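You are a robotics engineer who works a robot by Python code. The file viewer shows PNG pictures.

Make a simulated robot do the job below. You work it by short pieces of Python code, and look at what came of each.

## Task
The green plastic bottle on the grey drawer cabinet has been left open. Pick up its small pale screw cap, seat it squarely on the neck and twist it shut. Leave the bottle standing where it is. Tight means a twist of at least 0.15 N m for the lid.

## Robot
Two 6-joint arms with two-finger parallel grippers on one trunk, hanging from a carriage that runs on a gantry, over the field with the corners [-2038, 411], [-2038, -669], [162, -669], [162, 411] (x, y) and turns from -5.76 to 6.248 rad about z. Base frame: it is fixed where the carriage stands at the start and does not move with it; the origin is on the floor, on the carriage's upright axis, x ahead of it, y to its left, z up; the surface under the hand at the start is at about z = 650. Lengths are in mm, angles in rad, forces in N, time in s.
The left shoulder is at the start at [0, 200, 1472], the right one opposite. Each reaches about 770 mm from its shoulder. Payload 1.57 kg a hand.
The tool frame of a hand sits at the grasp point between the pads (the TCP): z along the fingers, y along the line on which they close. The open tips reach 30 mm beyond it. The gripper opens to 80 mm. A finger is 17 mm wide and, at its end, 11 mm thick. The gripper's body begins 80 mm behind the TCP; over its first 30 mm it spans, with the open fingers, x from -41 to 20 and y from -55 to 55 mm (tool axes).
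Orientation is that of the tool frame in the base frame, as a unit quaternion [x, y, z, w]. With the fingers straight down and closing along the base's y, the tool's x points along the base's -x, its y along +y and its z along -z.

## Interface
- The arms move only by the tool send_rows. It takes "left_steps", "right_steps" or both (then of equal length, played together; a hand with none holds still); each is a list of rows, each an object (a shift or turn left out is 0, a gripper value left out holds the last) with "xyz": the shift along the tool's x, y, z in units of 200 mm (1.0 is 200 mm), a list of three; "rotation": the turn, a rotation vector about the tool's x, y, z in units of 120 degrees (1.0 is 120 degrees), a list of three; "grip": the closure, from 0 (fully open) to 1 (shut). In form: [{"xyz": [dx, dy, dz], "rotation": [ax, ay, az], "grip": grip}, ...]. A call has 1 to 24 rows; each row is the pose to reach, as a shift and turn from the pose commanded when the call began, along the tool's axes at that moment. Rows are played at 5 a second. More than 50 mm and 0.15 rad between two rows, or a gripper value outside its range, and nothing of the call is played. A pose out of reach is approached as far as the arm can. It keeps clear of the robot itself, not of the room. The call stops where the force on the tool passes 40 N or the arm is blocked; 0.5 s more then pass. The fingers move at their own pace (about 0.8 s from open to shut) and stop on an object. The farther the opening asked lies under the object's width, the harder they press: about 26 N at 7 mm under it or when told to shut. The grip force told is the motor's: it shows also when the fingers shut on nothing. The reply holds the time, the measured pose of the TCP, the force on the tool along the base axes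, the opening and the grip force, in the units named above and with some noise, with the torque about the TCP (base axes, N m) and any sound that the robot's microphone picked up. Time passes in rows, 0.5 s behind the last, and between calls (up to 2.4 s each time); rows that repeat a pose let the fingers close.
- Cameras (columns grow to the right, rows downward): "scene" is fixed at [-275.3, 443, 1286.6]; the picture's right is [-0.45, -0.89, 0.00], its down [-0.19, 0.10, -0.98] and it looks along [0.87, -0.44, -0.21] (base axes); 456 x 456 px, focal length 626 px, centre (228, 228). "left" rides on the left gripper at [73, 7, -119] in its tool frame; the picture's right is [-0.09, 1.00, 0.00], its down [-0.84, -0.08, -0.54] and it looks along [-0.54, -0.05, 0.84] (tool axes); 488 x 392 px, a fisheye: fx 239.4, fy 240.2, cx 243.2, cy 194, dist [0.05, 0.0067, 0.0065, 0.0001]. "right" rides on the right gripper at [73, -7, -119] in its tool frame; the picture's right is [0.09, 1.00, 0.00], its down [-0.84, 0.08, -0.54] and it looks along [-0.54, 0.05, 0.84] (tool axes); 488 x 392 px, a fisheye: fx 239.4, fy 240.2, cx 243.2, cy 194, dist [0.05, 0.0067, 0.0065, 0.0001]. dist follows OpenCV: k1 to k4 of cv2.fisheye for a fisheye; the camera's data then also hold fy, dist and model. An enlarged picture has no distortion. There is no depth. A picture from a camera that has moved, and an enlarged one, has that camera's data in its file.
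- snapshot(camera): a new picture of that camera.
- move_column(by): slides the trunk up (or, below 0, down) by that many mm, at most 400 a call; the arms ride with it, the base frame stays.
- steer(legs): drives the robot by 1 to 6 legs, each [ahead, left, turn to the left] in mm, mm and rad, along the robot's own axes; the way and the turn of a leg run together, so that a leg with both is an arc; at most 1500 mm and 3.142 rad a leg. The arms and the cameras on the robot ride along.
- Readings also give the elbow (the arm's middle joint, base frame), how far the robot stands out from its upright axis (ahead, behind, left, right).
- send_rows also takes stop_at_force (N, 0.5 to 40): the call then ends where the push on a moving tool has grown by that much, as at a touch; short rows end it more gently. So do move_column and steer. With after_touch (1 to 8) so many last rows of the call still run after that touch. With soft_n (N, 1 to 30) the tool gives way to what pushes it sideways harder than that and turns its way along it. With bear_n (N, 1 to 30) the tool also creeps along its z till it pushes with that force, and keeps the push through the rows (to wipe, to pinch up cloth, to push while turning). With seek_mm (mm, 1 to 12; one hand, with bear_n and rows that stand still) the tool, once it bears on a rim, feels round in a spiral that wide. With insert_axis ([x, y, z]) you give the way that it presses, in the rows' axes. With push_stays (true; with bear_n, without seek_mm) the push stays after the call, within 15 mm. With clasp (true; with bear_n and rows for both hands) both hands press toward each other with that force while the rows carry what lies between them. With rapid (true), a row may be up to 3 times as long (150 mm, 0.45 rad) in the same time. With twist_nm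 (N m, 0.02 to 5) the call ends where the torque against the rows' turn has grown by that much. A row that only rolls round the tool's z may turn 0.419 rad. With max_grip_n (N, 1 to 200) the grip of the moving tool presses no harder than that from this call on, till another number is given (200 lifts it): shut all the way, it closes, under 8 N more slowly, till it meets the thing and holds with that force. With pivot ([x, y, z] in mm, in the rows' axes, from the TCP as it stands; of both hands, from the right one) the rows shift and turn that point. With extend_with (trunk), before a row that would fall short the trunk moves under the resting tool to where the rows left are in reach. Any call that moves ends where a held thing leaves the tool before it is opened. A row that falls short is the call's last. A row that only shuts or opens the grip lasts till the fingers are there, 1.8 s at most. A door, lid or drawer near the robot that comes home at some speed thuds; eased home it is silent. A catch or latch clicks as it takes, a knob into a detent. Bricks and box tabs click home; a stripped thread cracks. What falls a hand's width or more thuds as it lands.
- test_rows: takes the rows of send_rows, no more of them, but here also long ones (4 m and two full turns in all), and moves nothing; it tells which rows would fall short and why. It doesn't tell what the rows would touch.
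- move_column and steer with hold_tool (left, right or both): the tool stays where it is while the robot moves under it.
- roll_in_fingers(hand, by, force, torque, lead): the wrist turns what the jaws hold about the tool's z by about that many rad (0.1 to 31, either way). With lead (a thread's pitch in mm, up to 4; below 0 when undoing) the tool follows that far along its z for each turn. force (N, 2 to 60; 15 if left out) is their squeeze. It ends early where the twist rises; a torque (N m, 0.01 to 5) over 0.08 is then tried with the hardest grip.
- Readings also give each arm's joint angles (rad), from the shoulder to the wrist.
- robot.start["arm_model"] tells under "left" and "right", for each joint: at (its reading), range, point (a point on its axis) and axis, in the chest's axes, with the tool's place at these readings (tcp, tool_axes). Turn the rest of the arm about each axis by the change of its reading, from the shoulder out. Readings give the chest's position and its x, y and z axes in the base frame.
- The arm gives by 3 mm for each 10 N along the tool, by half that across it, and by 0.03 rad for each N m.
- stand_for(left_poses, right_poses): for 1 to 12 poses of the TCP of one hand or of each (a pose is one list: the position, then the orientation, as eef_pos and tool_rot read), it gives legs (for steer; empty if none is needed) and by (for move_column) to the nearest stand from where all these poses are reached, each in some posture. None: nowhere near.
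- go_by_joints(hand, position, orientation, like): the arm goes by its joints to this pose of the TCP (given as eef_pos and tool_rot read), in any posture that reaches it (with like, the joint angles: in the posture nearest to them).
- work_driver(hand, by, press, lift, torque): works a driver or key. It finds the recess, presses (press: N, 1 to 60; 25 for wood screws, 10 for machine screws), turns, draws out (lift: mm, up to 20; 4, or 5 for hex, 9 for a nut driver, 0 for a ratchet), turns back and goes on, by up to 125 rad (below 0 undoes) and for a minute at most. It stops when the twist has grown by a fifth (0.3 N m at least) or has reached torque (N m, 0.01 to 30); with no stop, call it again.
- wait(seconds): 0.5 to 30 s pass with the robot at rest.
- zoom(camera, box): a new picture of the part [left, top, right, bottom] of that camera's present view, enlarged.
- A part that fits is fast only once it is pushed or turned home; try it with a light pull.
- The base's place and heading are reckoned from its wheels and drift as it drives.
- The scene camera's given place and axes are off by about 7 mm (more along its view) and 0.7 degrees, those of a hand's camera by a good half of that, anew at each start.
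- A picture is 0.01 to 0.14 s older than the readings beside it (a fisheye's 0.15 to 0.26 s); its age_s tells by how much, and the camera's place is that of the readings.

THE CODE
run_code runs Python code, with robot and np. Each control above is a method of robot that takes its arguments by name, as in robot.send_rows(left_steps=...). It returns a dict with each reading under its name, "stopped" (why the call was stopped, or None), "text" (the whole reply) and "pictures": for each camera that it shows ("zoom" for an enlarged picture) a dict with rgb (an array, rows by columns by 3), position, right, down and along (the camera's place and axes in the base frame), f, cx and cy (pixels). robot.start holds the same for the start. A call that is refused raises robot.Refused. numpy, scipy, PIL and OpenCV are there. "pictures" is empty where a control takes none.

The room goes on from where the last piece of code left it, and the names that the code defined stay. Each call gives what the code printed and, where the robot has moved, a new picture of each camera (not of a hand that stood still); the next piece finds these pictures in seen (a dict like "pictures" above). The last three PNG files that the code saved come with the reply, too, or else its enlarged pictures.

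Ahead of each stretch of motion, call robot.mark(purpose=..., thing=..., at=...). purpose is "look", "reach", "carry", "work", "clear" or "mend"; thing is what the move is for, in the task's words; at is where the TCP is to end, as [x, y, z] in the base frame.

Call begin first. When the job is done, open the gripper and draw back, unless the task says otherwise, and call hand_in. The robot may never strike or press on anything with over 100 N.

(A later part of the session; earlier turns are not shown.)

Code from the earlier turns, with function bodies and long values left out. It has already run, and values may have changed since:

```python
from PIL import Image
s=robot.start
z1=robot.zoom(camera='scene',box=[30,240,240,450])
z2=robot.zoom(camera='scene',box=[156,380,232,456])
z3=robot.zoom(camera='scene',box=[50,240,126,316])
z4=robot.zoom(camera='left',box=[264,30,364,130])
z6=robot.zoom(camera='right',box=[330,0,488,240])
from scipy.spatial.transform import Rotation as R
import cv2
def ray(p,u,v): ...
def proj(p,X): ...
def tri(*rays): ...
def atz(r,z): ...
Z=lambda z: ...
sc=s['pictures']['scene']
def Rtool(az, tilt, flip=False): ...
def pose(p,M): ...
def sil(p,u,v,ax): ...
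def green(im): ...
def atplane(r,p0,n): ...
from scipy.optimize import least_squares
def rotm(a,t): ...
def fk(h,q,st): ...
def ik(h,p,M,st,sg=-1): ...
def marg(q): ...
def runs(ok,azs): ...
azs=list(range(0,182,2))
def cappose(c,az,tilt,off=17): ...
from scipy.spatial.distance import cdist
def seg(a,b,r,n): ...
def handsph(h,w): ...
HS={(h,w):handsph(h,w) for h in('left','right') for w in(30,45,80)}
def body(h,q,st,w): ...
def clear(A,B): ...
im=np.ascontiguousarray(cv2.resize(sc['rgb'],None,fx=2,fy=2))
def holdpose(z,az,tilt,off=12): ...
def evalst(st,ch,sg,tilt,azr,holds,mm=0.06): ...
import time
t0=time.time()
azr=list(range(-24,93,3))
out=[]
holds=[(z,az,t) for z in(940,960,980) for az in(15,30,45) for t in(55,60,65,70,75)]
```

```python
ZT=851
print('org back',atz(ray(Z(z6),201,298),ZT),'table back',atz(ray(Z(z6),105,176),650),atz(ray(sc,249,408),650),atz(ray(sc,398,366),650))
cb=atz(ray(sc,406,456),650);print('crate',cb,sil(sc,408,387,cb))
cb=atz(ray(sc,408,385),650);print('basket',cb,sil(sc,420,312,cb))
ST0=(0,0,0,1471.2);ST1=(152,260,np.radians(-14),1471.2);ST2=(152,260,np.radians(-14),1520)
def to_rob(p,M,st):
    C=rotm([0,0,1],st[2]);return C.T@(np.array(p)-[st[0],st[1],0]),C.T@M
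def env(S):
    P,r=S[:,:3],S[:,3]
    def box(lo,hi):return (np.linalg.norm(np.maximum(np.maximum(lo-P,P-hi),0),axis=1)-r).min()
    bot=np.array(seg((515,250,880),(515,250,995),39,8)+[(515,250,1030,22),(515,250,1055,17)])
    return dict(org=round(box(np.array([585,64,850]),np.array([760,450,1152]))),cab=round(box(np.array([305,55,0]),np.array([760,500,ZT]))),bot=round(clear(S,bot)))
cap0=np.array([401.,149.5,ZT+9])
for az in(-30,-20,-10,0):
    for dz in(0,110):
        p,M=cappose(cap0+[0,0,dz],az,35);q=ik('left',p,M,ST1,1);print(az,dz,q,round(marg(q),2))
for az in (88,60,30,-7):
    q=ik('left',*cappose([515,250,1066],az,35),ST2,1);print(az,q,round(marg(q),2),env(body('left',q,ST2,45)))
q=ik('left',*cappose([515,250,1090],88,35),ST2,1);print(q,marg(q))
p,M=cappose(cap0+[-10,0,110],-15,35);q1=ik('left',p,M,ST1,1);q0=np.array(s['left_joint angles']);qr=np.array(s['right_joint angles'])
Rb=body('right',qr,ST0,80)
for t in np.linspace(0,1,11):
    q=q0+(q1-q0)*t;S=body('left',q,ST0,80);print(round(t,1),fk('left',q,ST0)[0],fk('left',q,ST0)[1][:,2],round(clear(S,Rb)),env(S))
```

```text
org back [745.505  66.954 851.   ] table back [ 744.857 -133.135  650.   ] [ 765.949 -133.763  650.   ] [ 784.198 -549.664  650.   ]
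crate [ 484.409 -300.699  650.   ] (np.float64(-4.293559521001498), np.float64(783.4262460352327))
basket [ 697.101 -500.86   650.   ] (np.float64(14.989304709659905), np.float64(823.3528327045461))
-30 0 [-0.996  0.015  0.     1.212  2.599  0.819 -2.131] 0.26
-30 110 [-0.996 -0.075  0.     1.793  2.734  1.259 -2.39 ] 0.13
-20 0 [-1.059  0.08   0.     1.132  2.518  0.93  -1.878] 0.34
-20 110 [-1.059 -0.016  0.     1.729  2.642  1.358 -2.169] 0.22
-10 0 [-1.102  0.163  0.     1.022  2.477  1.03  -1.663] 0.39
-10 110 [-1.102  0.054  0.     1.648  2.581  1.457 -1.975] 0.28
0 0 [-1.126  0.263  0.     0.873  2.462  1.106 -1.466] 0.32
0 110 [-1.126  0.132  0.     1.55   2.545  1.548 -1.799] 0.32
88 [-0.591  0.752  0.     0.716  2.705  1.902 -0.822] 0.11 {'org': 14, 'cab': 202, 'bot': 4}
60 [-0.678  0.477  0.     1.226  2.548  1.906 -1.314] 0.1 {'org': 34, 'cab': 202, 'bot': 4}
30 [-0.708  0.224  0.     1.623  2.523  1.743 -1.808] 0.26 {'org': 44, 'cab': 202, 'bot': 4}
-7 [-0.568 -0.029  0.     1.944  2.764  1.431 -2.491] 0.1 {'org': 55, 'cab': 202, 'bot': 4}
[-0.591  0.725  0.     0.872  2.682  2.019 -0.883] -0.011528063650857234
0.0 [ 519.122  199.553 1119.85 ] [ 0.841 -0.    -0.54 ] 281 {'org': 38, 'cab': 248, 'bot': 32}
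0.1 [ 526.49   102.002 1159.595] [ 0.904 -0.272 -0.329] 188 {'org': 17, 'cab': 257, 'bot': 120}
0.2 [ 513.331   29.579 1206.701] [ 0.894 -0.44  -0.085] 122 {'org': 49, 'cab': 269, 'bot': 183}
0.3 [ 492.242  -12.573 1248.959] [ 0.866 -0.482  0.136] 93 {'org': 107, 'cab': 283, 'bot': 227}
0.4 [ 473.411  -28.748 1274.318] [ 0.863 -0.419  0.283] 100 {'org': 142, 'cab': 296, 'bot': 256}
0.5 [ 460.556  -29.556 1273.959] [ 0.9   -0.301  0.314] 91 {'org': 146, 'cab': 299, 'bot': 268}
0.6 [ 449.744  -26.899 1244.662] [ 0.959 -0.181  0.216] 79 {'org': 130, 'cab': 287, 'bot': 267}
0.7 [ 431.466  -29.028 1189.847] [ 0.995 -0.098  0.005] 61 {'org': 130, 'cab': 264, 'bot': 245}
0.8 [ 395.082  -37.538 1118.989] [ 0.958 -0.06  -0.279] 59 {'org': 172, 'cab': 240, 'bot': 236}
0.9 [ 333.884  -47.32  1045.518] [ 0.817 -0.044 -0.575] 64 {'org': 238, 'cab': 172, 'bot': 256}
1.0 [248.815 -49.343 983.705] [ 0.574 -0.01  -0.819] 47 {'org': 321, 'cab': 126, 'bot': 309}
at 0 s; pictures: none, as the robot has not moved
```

```python
from scipy.interpolate import PchipInterpolator as PC
CMD={h:(np.array([519.8,200.*g,1120.3]),R.from_quat([0,0.877,0,0.480]).as_matrix()) for h,g in(('left',1),('right',-1))}
def rows(h,poses,grips=None,base=None):
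    p0,M0=base or CMD[h];out=[]
    for i,(p,M) in enumerate(poses):
        r={'xyz':[float(v) for v in M0.T@(np.array(p)-p0)/200],'rotation':[float(v) for v in R.from_matrix(M0.T@M).as_rotvec()/np.radians(120)]}
        if grips is not None:
            g=grips[i] if hasattr(grips,'__len__') else grips
            if g is not None:r['grip']=float(g)
        out.append(r)
    return out
def steps(h,poses):
    P=[CMD[h]]+list(poses)
    return np.array([[np.linalg.norm(b[0]-a[0]),R.from_matrix(a[1].T@b[1]).magnitude()] for a,b in zip(P,P[1:])])
p,M=cappose(cap0+[-15,4,90],-20,35);q1=ik('left',p,M,ST1,1)
K=np.array([q0,[-0.2,-0.1,0,1.62,0,-0.45,0],[-0.5,-0.22,0,1.38,0,0.12,0],[-0.68,-0.2,0,1.33,0.55,0.33,-0.53],[-0.88,-0.15,0,1.38,1.75,0.52,-1.6],q1])
f=PC([0,.25,.45,.57,.73,1],K)
tt=np.linspace(0,1,400);PP=[fk('left',f(t),ST0)[:2] for t in tt]
ds=np.array([0]+[np.hypot(np.linalg.norm(b[0]-a[0])/50,R.from_matrix(a[1].T@b[1]).magnitude()/.15)+np.abs(f(t2)-f(t1))[4]/.6 for a,b,t1,t2 in zip(PP,PP[1:],tt,tt[1:])]).cumsum()
def ease(n,k=0.5):
    u=np.arange(1,n+1)/n;return (1-k)*u+k*(3*u*u-2*u**3)
ts=np.interp(ease(22)*ds[-1],ds,tt)
path1=[]
for t in ts:
    q=f(t);p,M,_=fk('left',q,ST0);M=R.from_matrix(M).as_matrix();path1.append((p,M));S=body('left',q,ST0,80)
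    print(p.round(),np.degrees([np.arctan2(M[1,2],M[0,2]),np.arccos(-M[2,2]),np.arcsin(M[2,1])]).round(),q[4:].round(2),round(clear(S,Rb)),env(S))
print(steps('left',path1).max(0),steps('left',path1).sum(0))
print(robot.test_rows(left_steps=rows('left',path1))['text'])
```

```text
[ 505.  191. 1100.] [-1. 57.  0.] [ 0.  -0.9  0. ] 274 {'org': 51, 'cab': 228, 'bot': 10}
[ 489.  179. 1077.] [-2. 57.  0.] [ 0.   -0.83  0.  ] 264 {'org': 67, 'cab': 205, 'bot': 2}
[ 470.  162. 1054.] [-5. 57. -0.] [ 0.   -0.73  0.  ] 254 {'org': 84, 'cab': 182, 'bot': 19}
[ 448.  141. 1031.] [-7. 59. -0.] [ 0.   -0.61  0.  ] 245 {'org': 103, 'cab': 160, 'bot': 33}
[ 427.  116. 1014.] [-11.  61.  -0.] [ 0.   -0.47  0.  ] 239 {'org': 121, 'cab': 140, 'bot': 62}
[404.  89. 999.] [-15.  64.  -0.] [ 0.  -0.3  0. ] 235 {'org': 140, 'cab': 122, 'bot': 97}
[378.  62. 984.] [-20.  67.  -0.] [ 0.   -0.14  0.  ] 234 {'org': 163, 'cab': 110, 'bot': 134}
[350.  34. 976.] [-25.  70.  -0.] [0.   0.03 0.  ] 217 {'org': 187, 'cab': 108, 'bot': 173}
[332.   5. 984.] [-30.  75.   0.] [ 0.03  0.16 -0.03] 192 {'org': 203, 'cab': 111, 'bot': 209}
[326. -12. 995.] [-31.  79.   1.] [ 0.29  0.27 -0.29] 173 {'org': 212, 'cab': 113, 'bot': 227}
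[ 328.  -17. 1005.] [-28.  81.   2.] [ 0.67  0.36 -0.64] 162 {'org': 212, 'cab': 115, 'bot': 229}
[ 332.  -14. 1001.] [-24.  79.   3.] [ 1.03  0.4  -0.98] 166 {'org': 209, 'cab': 118, 'bot': 224}
[331. -14. 990.] [-21.  75.   4.] [ 1.34  0.44 -1.27] 175 {'org': 211, 'cab': 123, 'bot': 223}
[327. -17. 978.] [-19.  71.   4.] [ 1.62  0.49 -1.51] 176 {'org': 217, 'cab': 118, 'bot': 228}
[321. -23. 969.] [-18.  66.   2.] [ 1.86  0.56 -1.67] 166 {'org': 226, 'cab': 108, 'bot': 236}
[313. -28. 961.] [-16.  61.  -0.] [ 2.05  0.65 -1.78] 149 {'org': 237, 'cab': 100, 'bot': 245}
[303. -33. 955.] [-15.  56.  -1.] [ 2.21  0.75 -1.88] 133 {'org': 251, 'cab': 94, 'bot': 256}
[290. -39. 951.] [-14.  51.  -2.] [ 2.35  0.86 -1.95] 117 {'org': 266, 'cab': 90, 'bot': 269}
[277. -44. 950.] [-13.  46.  -2.] [ 2.45  0.96 -2.01] 102 {'org': 282, 'cab': 90, 'bot': 282}
[264. -47. 951.] [-12.  41.  -2.] [ 2.53  1.08 -2.05] 88 {'org': 298, 'cab': 94, 'bot': 294}
[252. -48. 956.] [-10.  38.  -1.] [ 2.59  1.2  -2.07] 75 {'org': 311, 'cab': 101, 'bot': 303}
[243. -46. 964.] [-6. 35. -0.] [ 2.62  1.31 -2.08] 64 {'org': 322, 'cab': 109, 'bot': 309}
[40.828  0.12 ] [486.754   1.716]
every row is in reach
at 0 s; pictures: scene
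```

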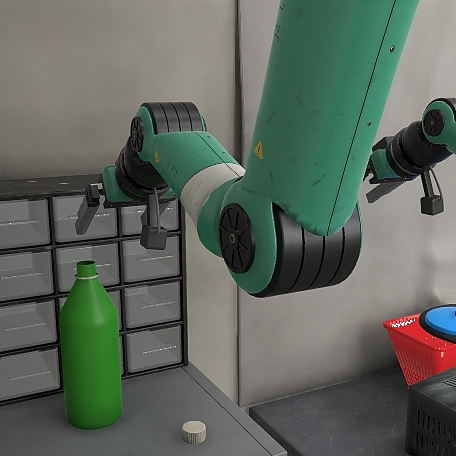

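```python
K=np.array([q0,[-0.3,-0.02,0,1.76,0,-0.62,0],[-0.56,-0.2,0,1.40,0,0.12,0],[-0.7,-0.19,0,1.34,0.55,0.33,-0.53],[-0.88,-0.15,0,1.41,1.75,0.52,-1.6],q1])
f=PC([0,.2,.45,.57,.73,1],K)
PP=[fk('left',f(t),ST0)[:2] for t in tt]
ds=np.array([0]+[np.hypot(np.linalg.norm(b[0]-a[0])/50,R.from_matrix(a[1].T@b[1]).magnitude()/.15)+np.abs(f(t2)-f(t1))[4]/.6 for a,b,t1,t2 in zip(PP,PP[1:],tt,tt[1:])]).cumsum()
ts=np.interp(ease(22)*ds[-1],ds,tt)
def lerp(a,b,us):
    rv=R.from_matrix(a[1].T@b[1]).as_rotvec()
    return [(a[0]+(np.array(b[0])-a[0])*u,a[1]@R.from_rotvec(rv*u).as_matrix()) for u in us]
pathR=lerp(CMD['right'],(np.array([385,-200,1030.]),Rtool(0,62)),ease(22,1))
path1=[]
for t,pr in zip(ts,pathR):
    q=f(t);p,M,_=fk('left',q,ST0);M=R.from_matrix(M).as_matrix();path1.append((p,M));S=body('left',q,ST0,80)
    qr_=ik('right',*pr,ST0)
    print(p.round(),q[4:].round(2),round(clear(S,body('right',qr_,ST0,80))),env(S))
print(steps('left',path1).max(0))
for u in np.linspace(0,1,6):
    st=np.array(ST0)+(np.array(ST1)-ST0)*u;print(env(body('left',q1,st,80)),env(body('right',qr_,st,80)))
print(robot.test_rows(left_steps=rows('left',path1),right_steps=rows('right',pathR))['text'])
```

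```text
[ 511.  180. 1111.] [ 0.   -0.93  0.  ] 264 {'org': 45, 'cab': 239, 'bot': 27}
[ 500.  156. 1101.] [ 0.   -0.89  0.  ] 243 {'org': 53, 'cab': 230, 'bot': 35}
[ 486.  129. 1091.] [ 0.   -0.83  0.  ] 217 {'org': 64, 'cab': 220, 'bot': 55}
[ 470.   99. 1082.] [ 0.   -0.76  0.  ] 190 {'org': 78, 'cab': 207, 'bot': 85}
[ 451.   69. 1076.] [ 0.   -0.65  0.  ] 163 {'org': 93, 'cab': 194, 'bot': 114}
[ 429.   40. 1067.] [ 0.  -0.5  0. ] 141 {'org': 112, 'cab': 176, 'bot': 143}
[ 400.   21. 1037.] [ 0.  -0.3  0. ] 143 {'org': 139, 'cab': 144, 'bot': 164}
[ 365.    7. 1005.] [ 0.   -0.08  0.  ] 157 {'org': 172, 'cab': 119, 'bot': 190}
[335. -14. 997.] [ 0.    0.13 -0.  ] 143 {'org': 203, 'cab': 114, 'bot': 224}
[ 326.  -27. 1006.] [ 0.28  0.26 -0.27] 122 {'org': 215, 'cab': 115, 'bot': 240}
[ 329.  -26. 1012.] [ 0.66  0.35 -0.63] 117 {'org': 213, 'cab': 117, 'bot': 237}
[ 333.  -21. 1009.] [ 1.01  0.4  -0.96] 114 {'org': 209, 'cab': 120, 'bot': 229}
[ 334.  -19. 1000.] [ 1.34  0.44 -1.26] 117 {'org': 210, 'cab': 125, 'bot': 226}
[330. -22. 989.] [ 1.63  0.49 -1.51] 120 {'org': 215, 'cab': 130, 'bot': 230}
[325. -27. 980.] [ 1.86  0.56 -1.67] 117 {'org': 223, 'cab': 120, 'bot': 237}
[316. -32. 973.] [ 2.06  0.66 -1.79] 111 {'org': 235, 'cab': 111, 'bot': 246}
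[306. -37. 965.] [ 2.22  0.76 -1.88] 101 {'org': 248, 'cab': 103, 'bot': 257}
[293. -41. 959.] [ 2.35  0.86 -1.96] 94 {'org': 264, 'cab': 98, 'bot': 269}
[279. -45. 956.] [ 2.46  0.97 -2.01] 88 {'org': 281, 'cab': 96, 'bot': 282}
[265. -48. 955.] [ 2.54  1.08 -2.05] 85 {'org': 297, 'cab': 97, 'bot': 294}
[253. -48. 958.] [ 2.59  1.2  -2.07] 79 {'org': 311, 'cab': 102, 'bot': 303}
[243. -46. 964.] [ 2.62  1.31 -2.08] 73 {'org': 322, 'cab': 109, 'bot': 309}
[49.082  0.118]
{'org': 322, 'cab': 109, 'bot': 309} {'org': 273, 'cab': 259, 'bot': 371}
{'org': 286, 'cab': 88, 'bot': 260} {'org': 234, 'cab': 234, 'bot': 334}
{'org': 256, 'cab': 86, 'bot': 212} {'org': 195, 'cab': 212, 'bot': 297}
{'org': 227, 'cab': 86, 'bot': 164} {'org': 157, 'cab': 192, 'bot': 261}
{'org': 199, 'cab': 86, 'bot': 118} {'org': 119, 'cab': 176, 'bot': 225}
{'org': 171, 'cab': 86, 'bot': 75} {'org': 83, 'cab': 159, 'bot': 187}
every row is in reach
at 0 s; pictures: scene
```

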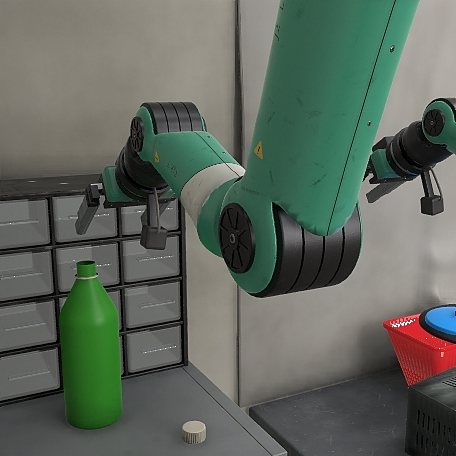

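```python
zf0=robot.zoom(camera='scene',box=[60,170,136,246])
def go(left=None,right=None,lg=None,rg=None,**kw):
    a={}
    if left is not None:a['left_steps']=rows('left',left,lg)
    if right is not None:a['right_steps']=rows('right',right,rg)
    r=robot.send_rows(**a,**kw)
    for h,P in(('left',left),('right',right)):
        if P is not None:CMD[h]=(np.array(P[-1][0]),P[-1][1]) if not r['stopped'] else meas(r,h)
    print(r['text']);return r
def meas(r,h):return np.array(r[h+'_eef_pos'],float),R.from_quat(r[h+'_tool_rot']).as_matrix()
robot.mark(purpose='reach',thing='small pale screw cap',at=[392,153,874])
r1=go(left=path1,right=pathR,lg=0.35)
```

```text
time: 5.0
left_eef_pos: [243.8, -48.2, 964.6]
left_tool_rot: [0.051, 0.953, -0.018, 0.299]
left_ft_force: [-1.2, -0.4, 0.2]
left_wrist_torque: [0.02, -0.02, -0.01]
left_gripper_width: 52.1
left_grasp_force: 0.1
left_joint angles: [-1.108, -0.038, 0.0, 1.672, 2.623, 1.307, -2.086]
left_elbow: [9.2, 180.1, 1169.2]
right_eef_pos: [384.7, -200.1, 1031.1]
right_tool_rot: [0.001, 0.858, -0.002, 0.514]
right_ft_force: [-0.2, 0.3, -0.4]
right_wrist_torque: [0.0, -0.02, 0.02]
right_gripper_width: 80.1
right_grasp_force: 0.1
right_joint angles: [-0.005, -0.271, 0.0, 1.843, -0.017, -0.492, 0.017]
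right_elbow: [-48.3, -201.8, 1168.8]
left joints allow a turn about the tool's z of: [0.873, -5.061]
right joints allow a turn about the tool's z of: [2.967, -2.967]
trunk travel left (down, up): [-551.0, 85.0]
robot x, y, heading: [-1.7, -0.5, -0.001]
stands out: [415.0, 98.0, 284.0, 263.0]
chest position: [0.6, -0.1, 1471.2]
chest axes: [[1.0, 0.0, 0.0], [0.0, 1.0, 0.0001], [0.0, -0.0001, 1.0]]
at 5 s; pictures: scene, right, left, 023_zoom.png
```

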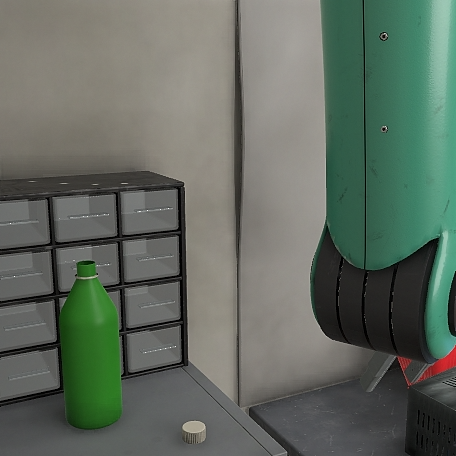

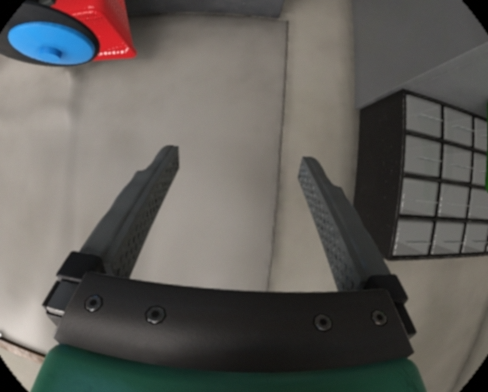

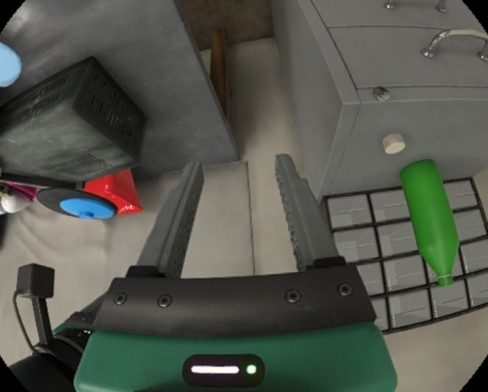

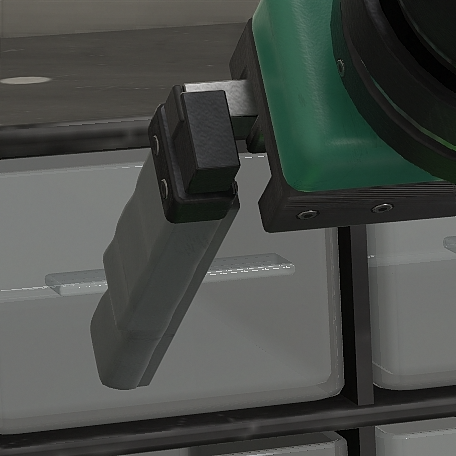

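```python
za=robot.zoom(camera='left',box=[364,114,424,174])
zb=robot.zoom(camera='left',box=[415,248,475,308])
r2=robot.steer(legs=[[119.5,277.3,-0.244]]);print(r2['text'])
```

```text
time: 7.2
left_eef_pos: [376.0, 155.4, 964.1]
left_tool_rot: [0.162, 0.94, -0.053, 0.295]
left_ft_force: [-0.7, 0.2, 0.1]
left_wrist_torque: [-0.03, 0.0, -0.02]
left_gripper_width: 52.1
left_grasp_force: 0.1
left_joint angles: [-1.11, -0.037, 0.0, 1.669, 2.62, 1.309, -2.084]
left_elbow: [198.6, 429.9, 1166.8]
right_eef_pos: [478.4, -26.5, 1031.7]
right_tool_rot: [0.102, 0.851, -0.062, 0.511]
right_ft_force: [-0.5, 0.2, -0.1]
right_wrist_torque: [0.01, -0.01, 0.0]
right_gripper_width: 80.1
right_grasp_force: 0.0
right_joint angles: [-0.005, -0.271, 0.0, 1.843, -0.017, -0.492, 0.017]
right_elbow: [57.3, 74.0, 1169.7]
trunk travel left (down, up): [-551.0, 85.0]
robot x, y, heading: [155.1, 257.8, -0.234]
stands out: [415.0, 98.0, 284.0, 263.0]
chest position: [151.7, 257.4, 1471.5]
chest axes: [[0.9722, -0.234, 0.0], [0.234, 0.9722, 0.0001], [0.0, -0.0001, 1.0]]
at 7 s; pictures: scene, right, left, 026_zoom.png, 027_zoom.png
```

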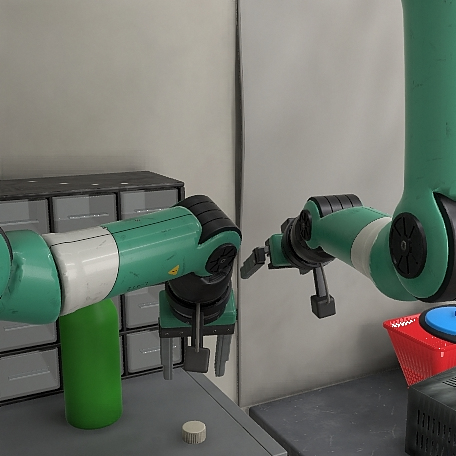

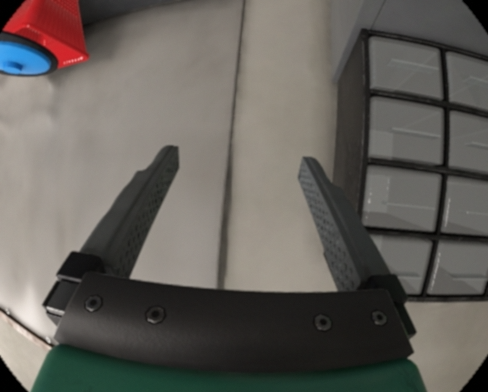

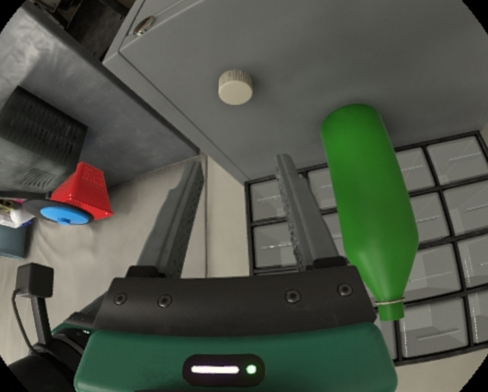

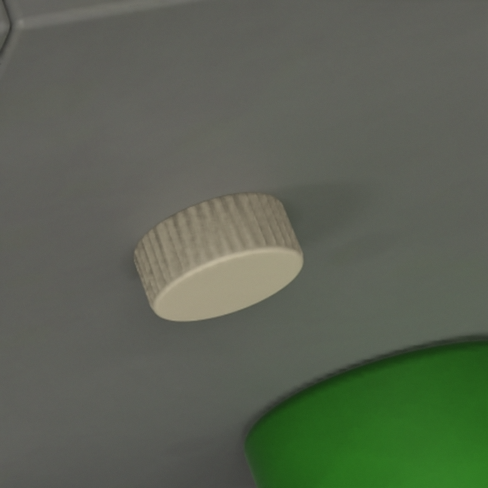

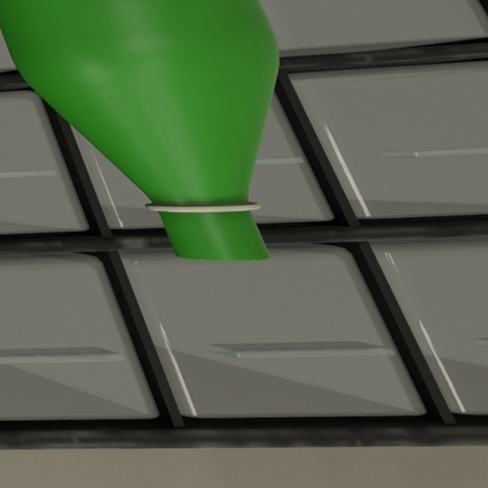

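```python
zc=robot.zoom(camera='left',box=[200,52,270,122])
zd=robot.zoom(camera='left',box=[360,275,420,335])
ze=robot.zoom(camera='left',box=[170,105,310,245])
zf=robot.zoom(camera='scene',box=[155,310,240,395])
def sheet(zs,name='sheet.png',k=1):
    im=np.hstack([cv2.resize(Z(z)['rgb'],None,fx=k,fy=k,interpolation=cv2.INTER_CUBIC) for z in zs]);Image.fromarray(im).save(name)
sheet([zc,zd],'a.png');sheet([ze],'b.png',2);sheet([zf],'c.png',2)
for z in(za,zb,zc,zd,ze,zf):print({k:v for k,v in Z(z).items() if k!='rgb'})
```

```text
{'position': array([ 115.9,  -24.7, 1019.8]), 'right': array([0.18 , 0.983, 0.048]), 'down': array([ 0.367, -0.112,  0.923]), 'along': array([ 0.913, -0.149, -0.381]), 'f': 1248.9, 'cx': -680.7, 'cy': 557.7, 'age_s': 0.225}
{'position': array([ 115.9,  -24.7, 1019.8]), 'right': array([0.18 , 0.983, 0.048]), 'down': array([ 0.367, -0.112,  0.923]), 'along': array([ 0.913, -0.149, -0.381]), 'f': 838.5, 'cx': -716.8, 'cy': -163.6, 'age_s': 0.225}
{'position': array([ 258.7,  204.4, 1019.9]), 'right': array([0.407, 0.912, 0.051]), 'down': array([ 0.329, -0.198,  0.923]), 'along': array([ 0.852, -0.359, -0.381]), 'f': 1373.9, 'cx': 297.3, 'cy': 910.6, 'age_s': 0.23}
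{'position': array([ 258.7,  204.4, 1019.9]), 'right': array([0.407, 0.912, 0.051]), 'down': array([ 0.329, -0.198,  0.923]), 'along': array([ 0.852, -0.359, -0.381]), 'f': 1099.5, 'cx': -596.5, 'cy': -393.2, 'age_s': 0.23}
{'position': array([ 258.7,  204.4, 1019.9]), 'right': array([0.407, 0.912, 0.051]), 'down': array([ 0.329, -0.198,  0.923]), 'along': array([ 0.852, -0.359, -0.381]), 'f': 781.0, 'cx': 255.5, 'cy': 312.2, 'age_s': 0.23}
{'position': array([-275.3,  443. , 1286.6]), 'right': array([-0.452, -0.892,  0.   ]), 'down': array([-0.187,  0.095, -0.978]), 'along': array([ 0.872, -0.442, -0.21 ]), 'f': 3360.6, 'cx': 391.6, 'cy': -439.9, 'age_s': 0.117}
at 7 s; pictures: a.png, b.png, c.png
```

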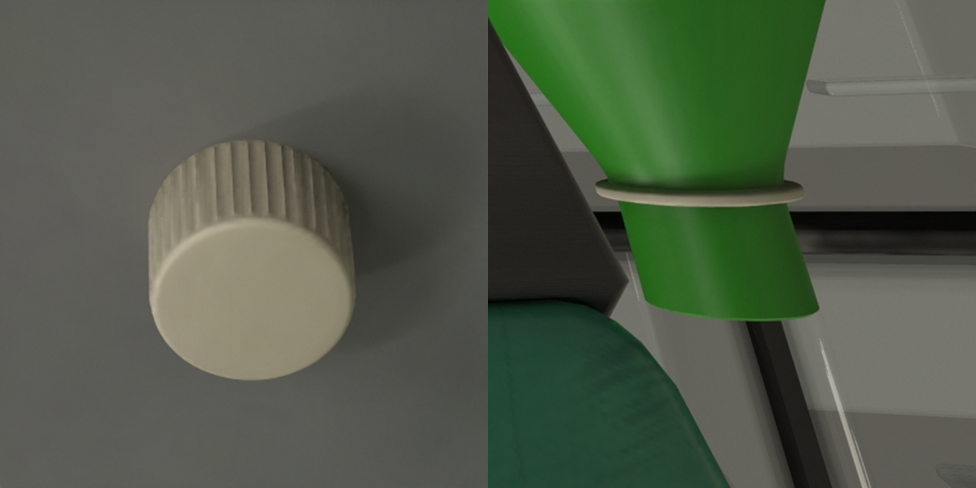

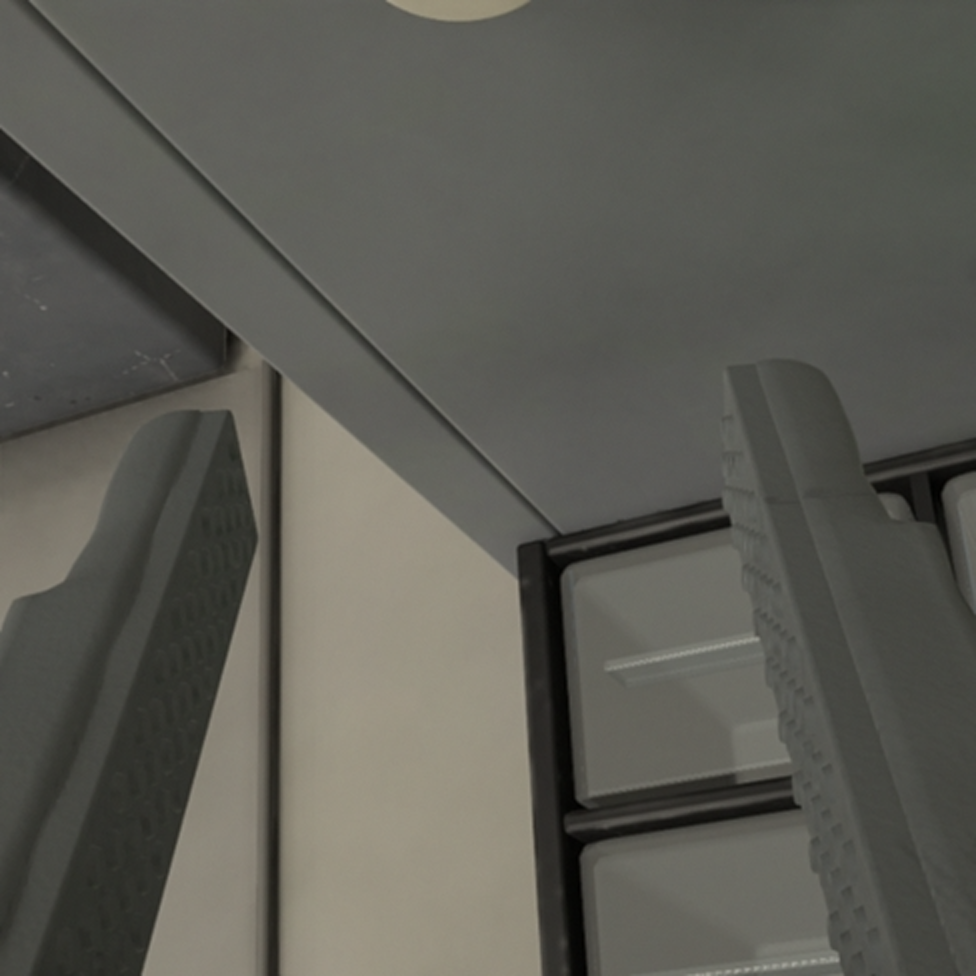

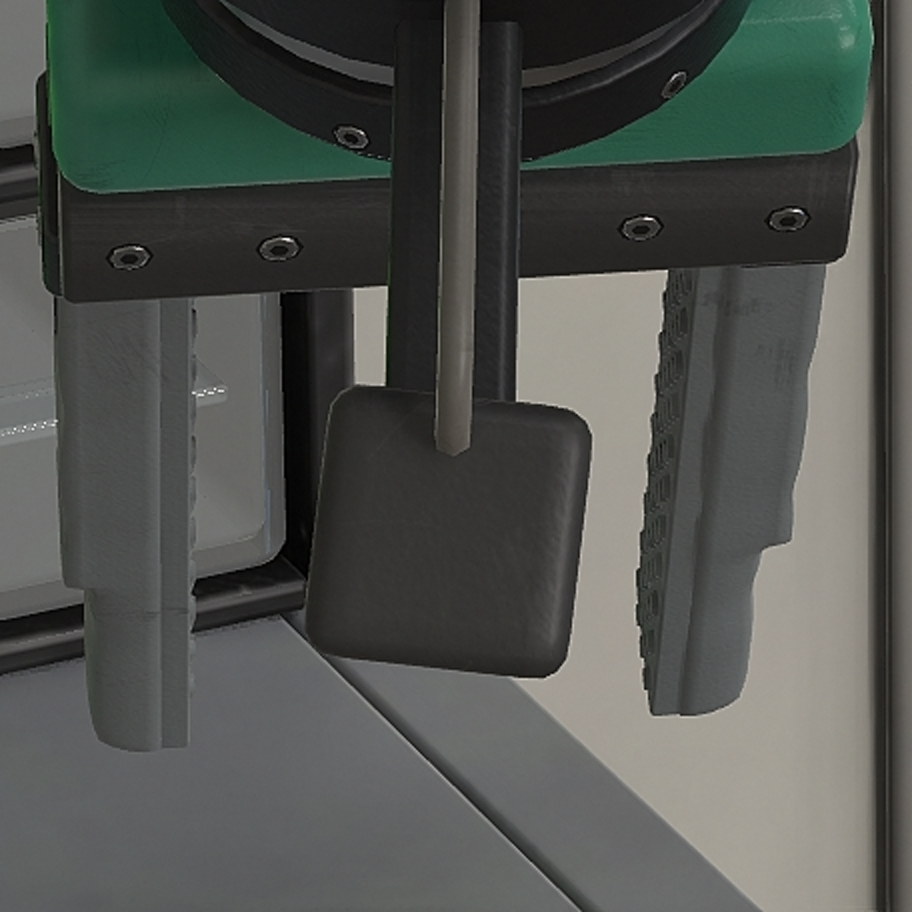

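```python
def corr(p,dp,dr):
    A=np.stack([p['right'],p['down'],p['along']],1);A2=A@R.from_rotvec(dr).as_matrix()
    q=dict(p);q['position']=p['position']+A@dp;q['right'],q['down'],q['along']=A2.T;return q
def odo(p,o):
    C=rotm([0,0,1],o[2]);c=np.array([152,257,0.]);q=dict(p)
    q['position']=C@(p['position']-c)+c+[o[0],o[1],0]
    for k in('right','down','along'):q[k]=C@p[k]
    return q
th=np.linspace(0,2*np.pi,180);CIR=np.stack([np.cos(th),np.sin(th),0*th],1)
pL,ML=meas(r2,'left')
def model(x):
    S=lambda z:odo(corr(Z(z),x[0:3],x[3:6]),x[12:15]);L0=lambda z:odo(corr(Z(z),x[6:9],x[9:12]),x[12:15]);L1_=lambda z:corr(Z(z),x[6:9],x[9:12])
    nk=x[15:18];rg=np.array([x[15],x[16],x[18]]);cp=x[19:22];rc,rr=x[22],x[23];tx,tz,tw=x[24:27];oc=x[27:30]
    res=[]
    def ob(p,X,uv,sig):
        d=(X-p['position'])@p['along'];res.extend((proj(p,X)[0]-uv)*d/p['f']/sig)
    def wd(p,X,r,w,sig):
        u=proj(p,X+r*CIR)[:,0];res.append((np.ptp(u)-w)/sig)
    ob(S(z3),nk,(215.5,137),.4);ob(L0(z4),nk,(216.5,336),.6);ob(L0(zb),nk,(223,257),1.2);ob(L1_(zd),nk,(244.5,305),.8)
    ob(S(z3),rg,(219.5,215),.4);ob(L0(z4),rg,(210,222),.6);ob(L0(zb),rg,(203.5,206.5),1.2);ob(L1_(zd),rg,(212,190),.8)
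    ob(S(z2),cp,(228,281),.4);ob(L0(za),cp,(228,285),1.);ob(L1_(zc),cp,(252.5,300),.6)
    wd(S(z2),cp,rc,141,1.2);wd(L1_(zc),cp,rc,207,1.5)
    wd(S(z3),rg,rr,142,1.2);wd(L0(z4),rg,rr,204,1.5);wd(L1_(zd),rg,rr,209,2)
    for sg,a,b in((1,(724,366),(187,747)),(-1,(231,411),(652,714))):
        X=pL+ML@[tx,sg*tw,tz];ob(L1_(ze),X,np.array(a)/2,.4);ob(S(zf),X,np.array(b)/2,.6)
    ob(L1_(ze),oc,(259,273.5),1.2);ob(S(z1),oc,(343.5,273),1.2)
    pri=np.r_[x[0:3]/[4,4,8],x[3:6]/.008,x[6:9]/[2.3,2.3,4],x[9:12]/.0045,x[12:15]/[3,3,.005],(tx-8)/.7,(tz-30)/.7,(tw-26)/.5]
    return np.r_[res,pri]
x0=np.r_[np.zeros(15),515,250,1067,1050,401,150,867,15.2,15.5,8,30,26,605,70,851]
sol=least_squares(model,x0,x_scale=np.r_[[1]*3,[.002]*3,[1]*3,[.002]*3,1,1,.002,[1]*15]);X=sol.x
sd=np.sqrt(np.diag(np.linalg.inv(sol.jac.T@sol.jac)))
print(X[:15]);print(X[15:]);print(sd[15:]);print(sol.fun.round(1))
CS=lambda p:odo(corr(p,X[0:3],X[3:6]),X[12:15]);CL=lambda p:corr(p,X[6:9],X[9:12])
for hh in(14,15,16,17,18):
    print(hh,proj(CS(Z(z2)),X[19:22]-[0,0,hh]+X[22]*CIR)[:,1].max(),'(384)',proj(CL(Z(zc)),X[19:22]-[0,0,hh]+X[22]*CIR)[:,1].min(),'(140)')
```

```text
[ 0.212  2.087  0.649 -0.005  0.002  0.007  2.451 -1.406 -5.807 -0.004
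  0.004  0.006  0.337 -2.068 -0.003]
[ 505.698  248.635 1066.986 1049.631  393.136  150.016  863.96    14.974
   15.007    7.758   29.982   26.4    589.786   72.293  851.491]
[  2.978   0.871   1.047   1.113   2.162   0.992   1.644   0.118   0.13
   0.671   0.686   0.278 113.04   46.922  56.759]
[-0.   0.1  0.3 -0.2  0.4  1.1  0.6 -0.5  0.2 -0.3 -0.4  0.3 -0.5  0.6
  0.1 -1.   0.1  0.6  0.2  0.8  0.   0.4 -0.2  0.1 -0.2  0.4 -0.3  0.3
 -0.3  0.8 -0.3 -0.4 -0.1 -1.1 -0.  -0.1 -0.4 -0.1 -0.4  0.1  0.5  0.1
 -0.7  0.2  0.9  1.1 -0.6 -1.5 -0.8  0.8  1.2  0.1 -0.7 -0.5 -0.3 -0.
  0.8]
14 380.14112197751024 (384) 140.01791391836105 (140)
15 384.43932280592 (384) 134.88831328967103 (140)
16 388.7351793099624 (384) 129.7789743256484 (140)
17 393.0286934070775 (384) 124.68977721408339 (140)
18 397.3198670126128 (384) 119.62060308554715 (140)
at 7 s; pictures: none, as the robot has not moved
```

```python
def stand(r):
    a=np.array(r['chest axes']);c=r['chest position'];return (c[0],c[1],np.arctan2(a[0,1],a[0,0]),c[2])
stA=stand(r2);C=rotm([0,0,1],stA[2])
for h in('left','right'):
    CMD[h]=(C@(CMD[h][0]-[0.6,-0.1,1471.2])+[stA[0],stA[1],stA[3]],C@CMD[h][1]);print(CMD[h][0],meas(r2,h)[0],R.from_matrix(CMD[h][1]@meas(r2,h)[1].T).as_rotvec())
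def grasp(axis_xy,zbottom,az):
    a=np.radians(az);return np.array([axis_xy[0]-12*np.cos(a),axis_xy[1]-12*np.sin(a),zbottom+31.4]),Rtool(az,35)
g=grasp((393.1,150),849.5,-20);print(g[0],ik('left',*g,stA,1))
robot.mark(purpose='reach',thing='small pale screw cap',at=[float(v) for v in g[0]])
r3=go(left=lerp(CMD['left'],(g[0]+[0,0,17],g[1]),ease(6,1)))
zg=robot.zoom(camera='left',box=[180,80,300,200])
zh=robot.zoom(camera='scene',box=[152,371,237,456])
sheet([zg],'a.png',2);sheet([zh],'b.png',2)
```

```text
[376.71  156.223 964.008] [376.  155.4 964.1] [ 0.003 -0.003  0.002]
[ 478.649  -26.902 1030.3  ] [ 478.4  -26.5 1031.7] [ 0.001 -0.001  0.003]
[381.824 154.104 880.9  ] [-1.094  0.048  0.     1.205  2.529  0.977 -1.881]
time: 8.8
left_eef_pos: [382.1, 154.3, 899.1]
left_tool_rot: [0.165, 0.939, -0.053, 0.296]
left_ft_force: [-0.4, -0.7, 0.2]
left_wrist_torque: [0.02, 0.01, -0.03]
left_gripper_width: 52.1
left_grasp_force: 0.0
left_joint angles: [-1.093, 0.023, 0.0, 1.316, 2.56, 1.047, -1.939]
left_elbow: [207.4, 412.8, 1169.6]
right_eef_pos: [478.6, -26.3, 1031.8]
right_tool_rot: [0.102, 0.851, -0.062, 0.511]
right_ft_force: [-0.4, -0.1, 1.2]
right_wrist_torque: [0.02, 0.02, 0.02]
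right_gripper_width: 80.1
right_grasp_force: 0.0
right_joint angles: [-0.005, -0.271, 0.0, 1.843, -0.019, -0.492, 0.017]
right_elbow: [56.8, 75.7, 1173.9]
left joints allow a turn about the tool's z of: [1.047, -4.887]
trunk travel left (down, up): [-551.0, 85.0]
robot x, y, heading: [155.4, 258.2, -0.234]
stands out: [415.0, 98.0, 285.0, 263.0]
chest position: [152.0, 257.7, 1471.5]
chest axes: [[0.9722, -0.2342, 0.0], [0.2342, 0.9722, 0.0], [0.0, 0.0, 1.0]]
at 9 s; pictures: scene, left, a.png, b.png
```

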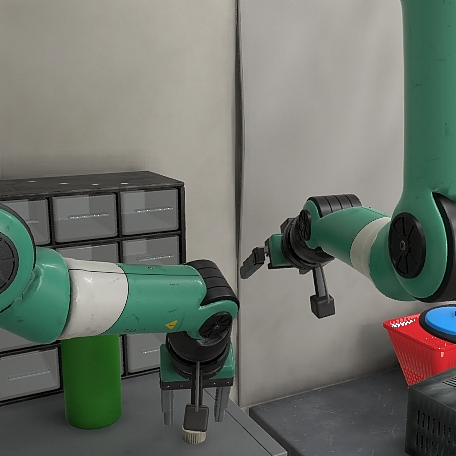

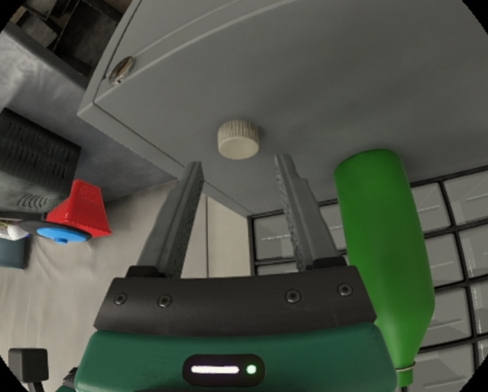

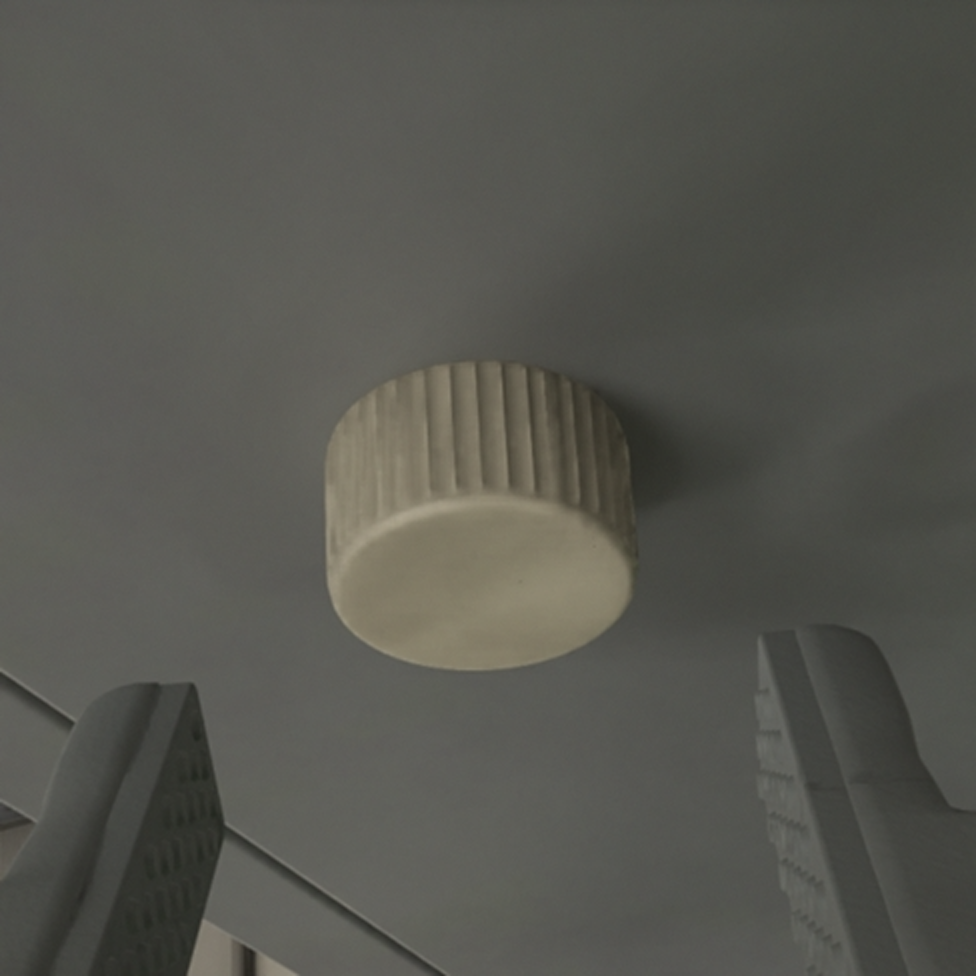

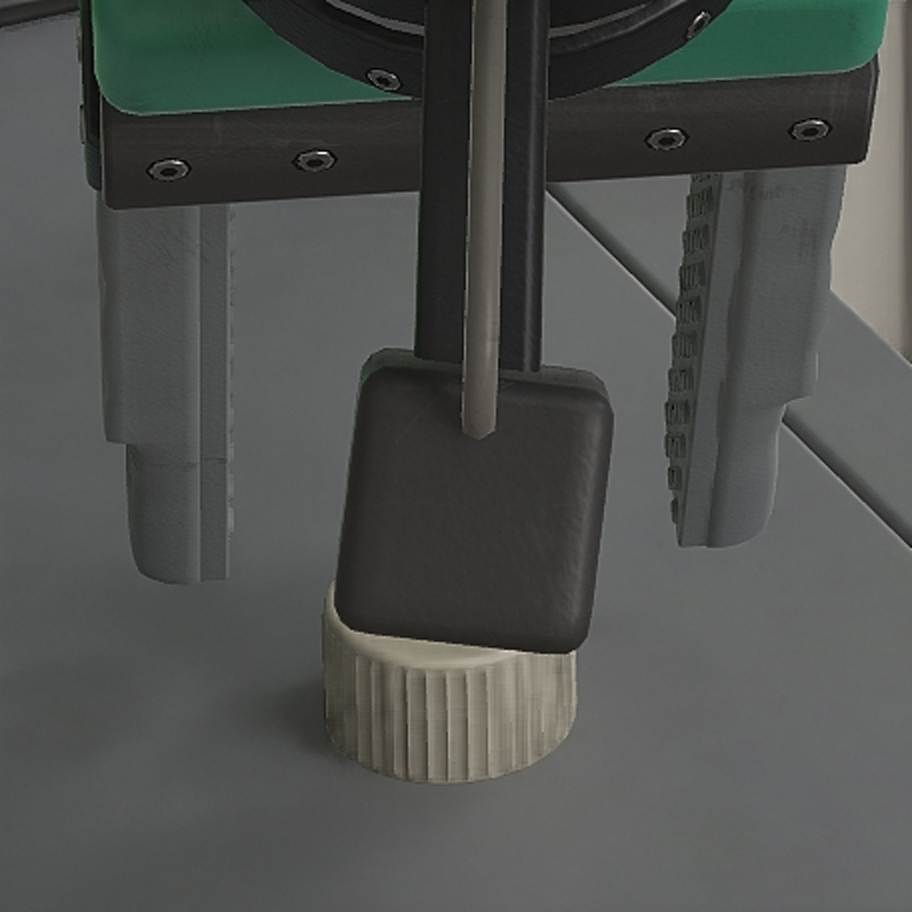

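```python
pL3,ML3=meas(r3,'left')
def cappts(c,r,h,b=0.8,M=np.eye(3)):
    return np.vstack([r*CIR,r*CIR+[0,0,h-b],(r-b)*CIR+[0,0,h]])@M.T+c
def model2(x):
    S=lambda z:odo(corr(Z(z),x[0:3],x[3:6]),x[12:15]);L0=lambda z:odo(corr(Z(z),x[6:9],x[9:12]),x[12:15]);L1_=lambda z:corr(Z(z),x[6:9],x[9:12])
    res=list(model(x[:30]));h=x[30];c=x[19:22]-[0,0,h-.4];P=cappts(c,x[22],h)
    for p,bb,sg in((L1_(zg),np.array([325,361,637.5,670])/2,.6),(L1_(zc),(149,140,356,380),.8),(S(z2),(157,245,299,384),.4),(L0(za),(134,193,304,322),1.2)):
        uv=proj(p,P);e=np.r_[uv.min(0),uv.max(0)]-bb;k=((c-p['position'])@p['along'])/p['f']
        res+=list((e[:2]+e[2:])/2*k/sg)+list((e[2:]-e[:2])/1.1)
    for sg,b in((1,(229,578)),(-1,(679,546))):
        Xp=pL3+ML3@[x[24],sg*x[26],x[25]];res+=list((proj(S(zh),Xp)[0]-np.array(b)/2)/4.1/.6)
    return np.array(res)
sol=least_squares(model2,np.r_[X,14.5],x_scale=np.r_[[1]*3,[.002]*3,[1]*3,[.002]*3,1,1,.002,[1]*16]);X2=sol.x
sd=np.sqrt(np.diag(np.linalg.inv(sol.jac.T@sol.jac)))
print(X2[:15]);print(X2[15:]);print(sd[15:]);print(sol.fun.round(1));print('table',X2[21]-X2[30]+.4)
```

```text
[ 0.991  2.081  1.258 -0.006  0.001  0.01   2.403 -1.045 -6.229 -0.003
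  0.004  0.006  0.358 -2.578 -0.001]
[ 505.193  248.605 1067.308 1049.97   393.959  150.321  863.458   14.957
   14.998    7.766   30.04    26.498  641.24    51.401  825.678   15.543]
[  2.499   0.821   0.995   1.045   1.866   0.835   1.376   0.078   0.117
   0.67    0.683   0.233 137.041  56.617  68.834   0.167]
[-0.1  0.1  0.3 -0.2  0.5  1.1  0.5 -0.6  0.3 -0.3 -0.4  0.3 -0.4  0.5
 -0.  -1.  -0.1  0.8 -0.2  0.6  1.   0.5 -0.3 -0.9 -0.1  0.3 -0.3  0.4
 -0.9  1.  -0.2 -0.4 -0.6 -0.5 -0.2 -0.1 -0.4 -0.1 -0.4  0.2  0.5  0.2
 -0.7  0.2  1.3  1.  -0.5 -1.6 -0.7  0.9  1.3  0.1 -0.9 -0.3 -0.3  0.1
  1.  -1.4  2.2  0.7 -0.1  0.5 -0.7  0.2  0.3  0.2  0.8 -0.2 -0.   0.1
  0.1  0.2 -0.3  0.  -0.5 -0.8 -0.9]
table 848.3149001317802
at 9 s; pictures: none, as the robot has not moved
```

```python
X=X2
g=grasp((394,150.3),847.9,-20)
P=lerp(CMD['left'],g,ease(4,1))+[g,g]
r4=go(left=P,lg=[.4,.45,.5,.52,.52,1.0])
zi=robot.zoom(camera='left',box=[190,115,290,215])
sheet([zi],'a.png',2)
```

```text
time: 10.6
left_eef_pos: [382.7, 154.8, 879.6]
left_tool_rot: [0.165, 0.939, -0.053, 0.296]
left_ft_force: [-0.3, -0.3, -0.8]
left_mean force: [0.03, 0.22, -0.14]
left_wrist_torque: [-0.01, -0.02, 0.04]
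left_gripper_width: 28.5
left_grasp_force: 25.5
left_joint angles: [-1.091, 0.052, 0.0, 1.192, 2.525, 0.967, -1.878]
left_elbow: [207.2, 404.8, 1169.1]
right_eef_pos: [478.6, -26.2, 1031.7]
right_tool_rot: [0.102, 0.851, -0.062, 0.511]
right_ft_force: [0.2, -0.4, -0.7]
right_mean force: [-0.3, 0.04, 0.11]
right_wrist_torque: [-0.01, -0.02, 0.05]
right_gripper_width: 80.1
right_grasp_force: 0.1
right_joint angles: [-0.005, -0.271, 0.0, 1.843, -0.017, -0.492, 0.017]
right_elbow: [56.8, 75.7, 1173.9]
left joints allow a turn about the tool's z of: [1.047, -4.887]
trunk travel left (down, up): [-551.0, 85.0]
robot x, y, heading: [155.4, 258.2, -0.234]
stands out: [415.0, 98.0, 285.0, 263.0]
chest position: [152.0, 257.7, 1471.5]
chest axes: [[0.9722, -0.2342, 0.0], [0.2342, 0.9722, 0.0], [0.0, 0.0, 1.0]]
at 11 s; pictures: scene, left, a.png
```

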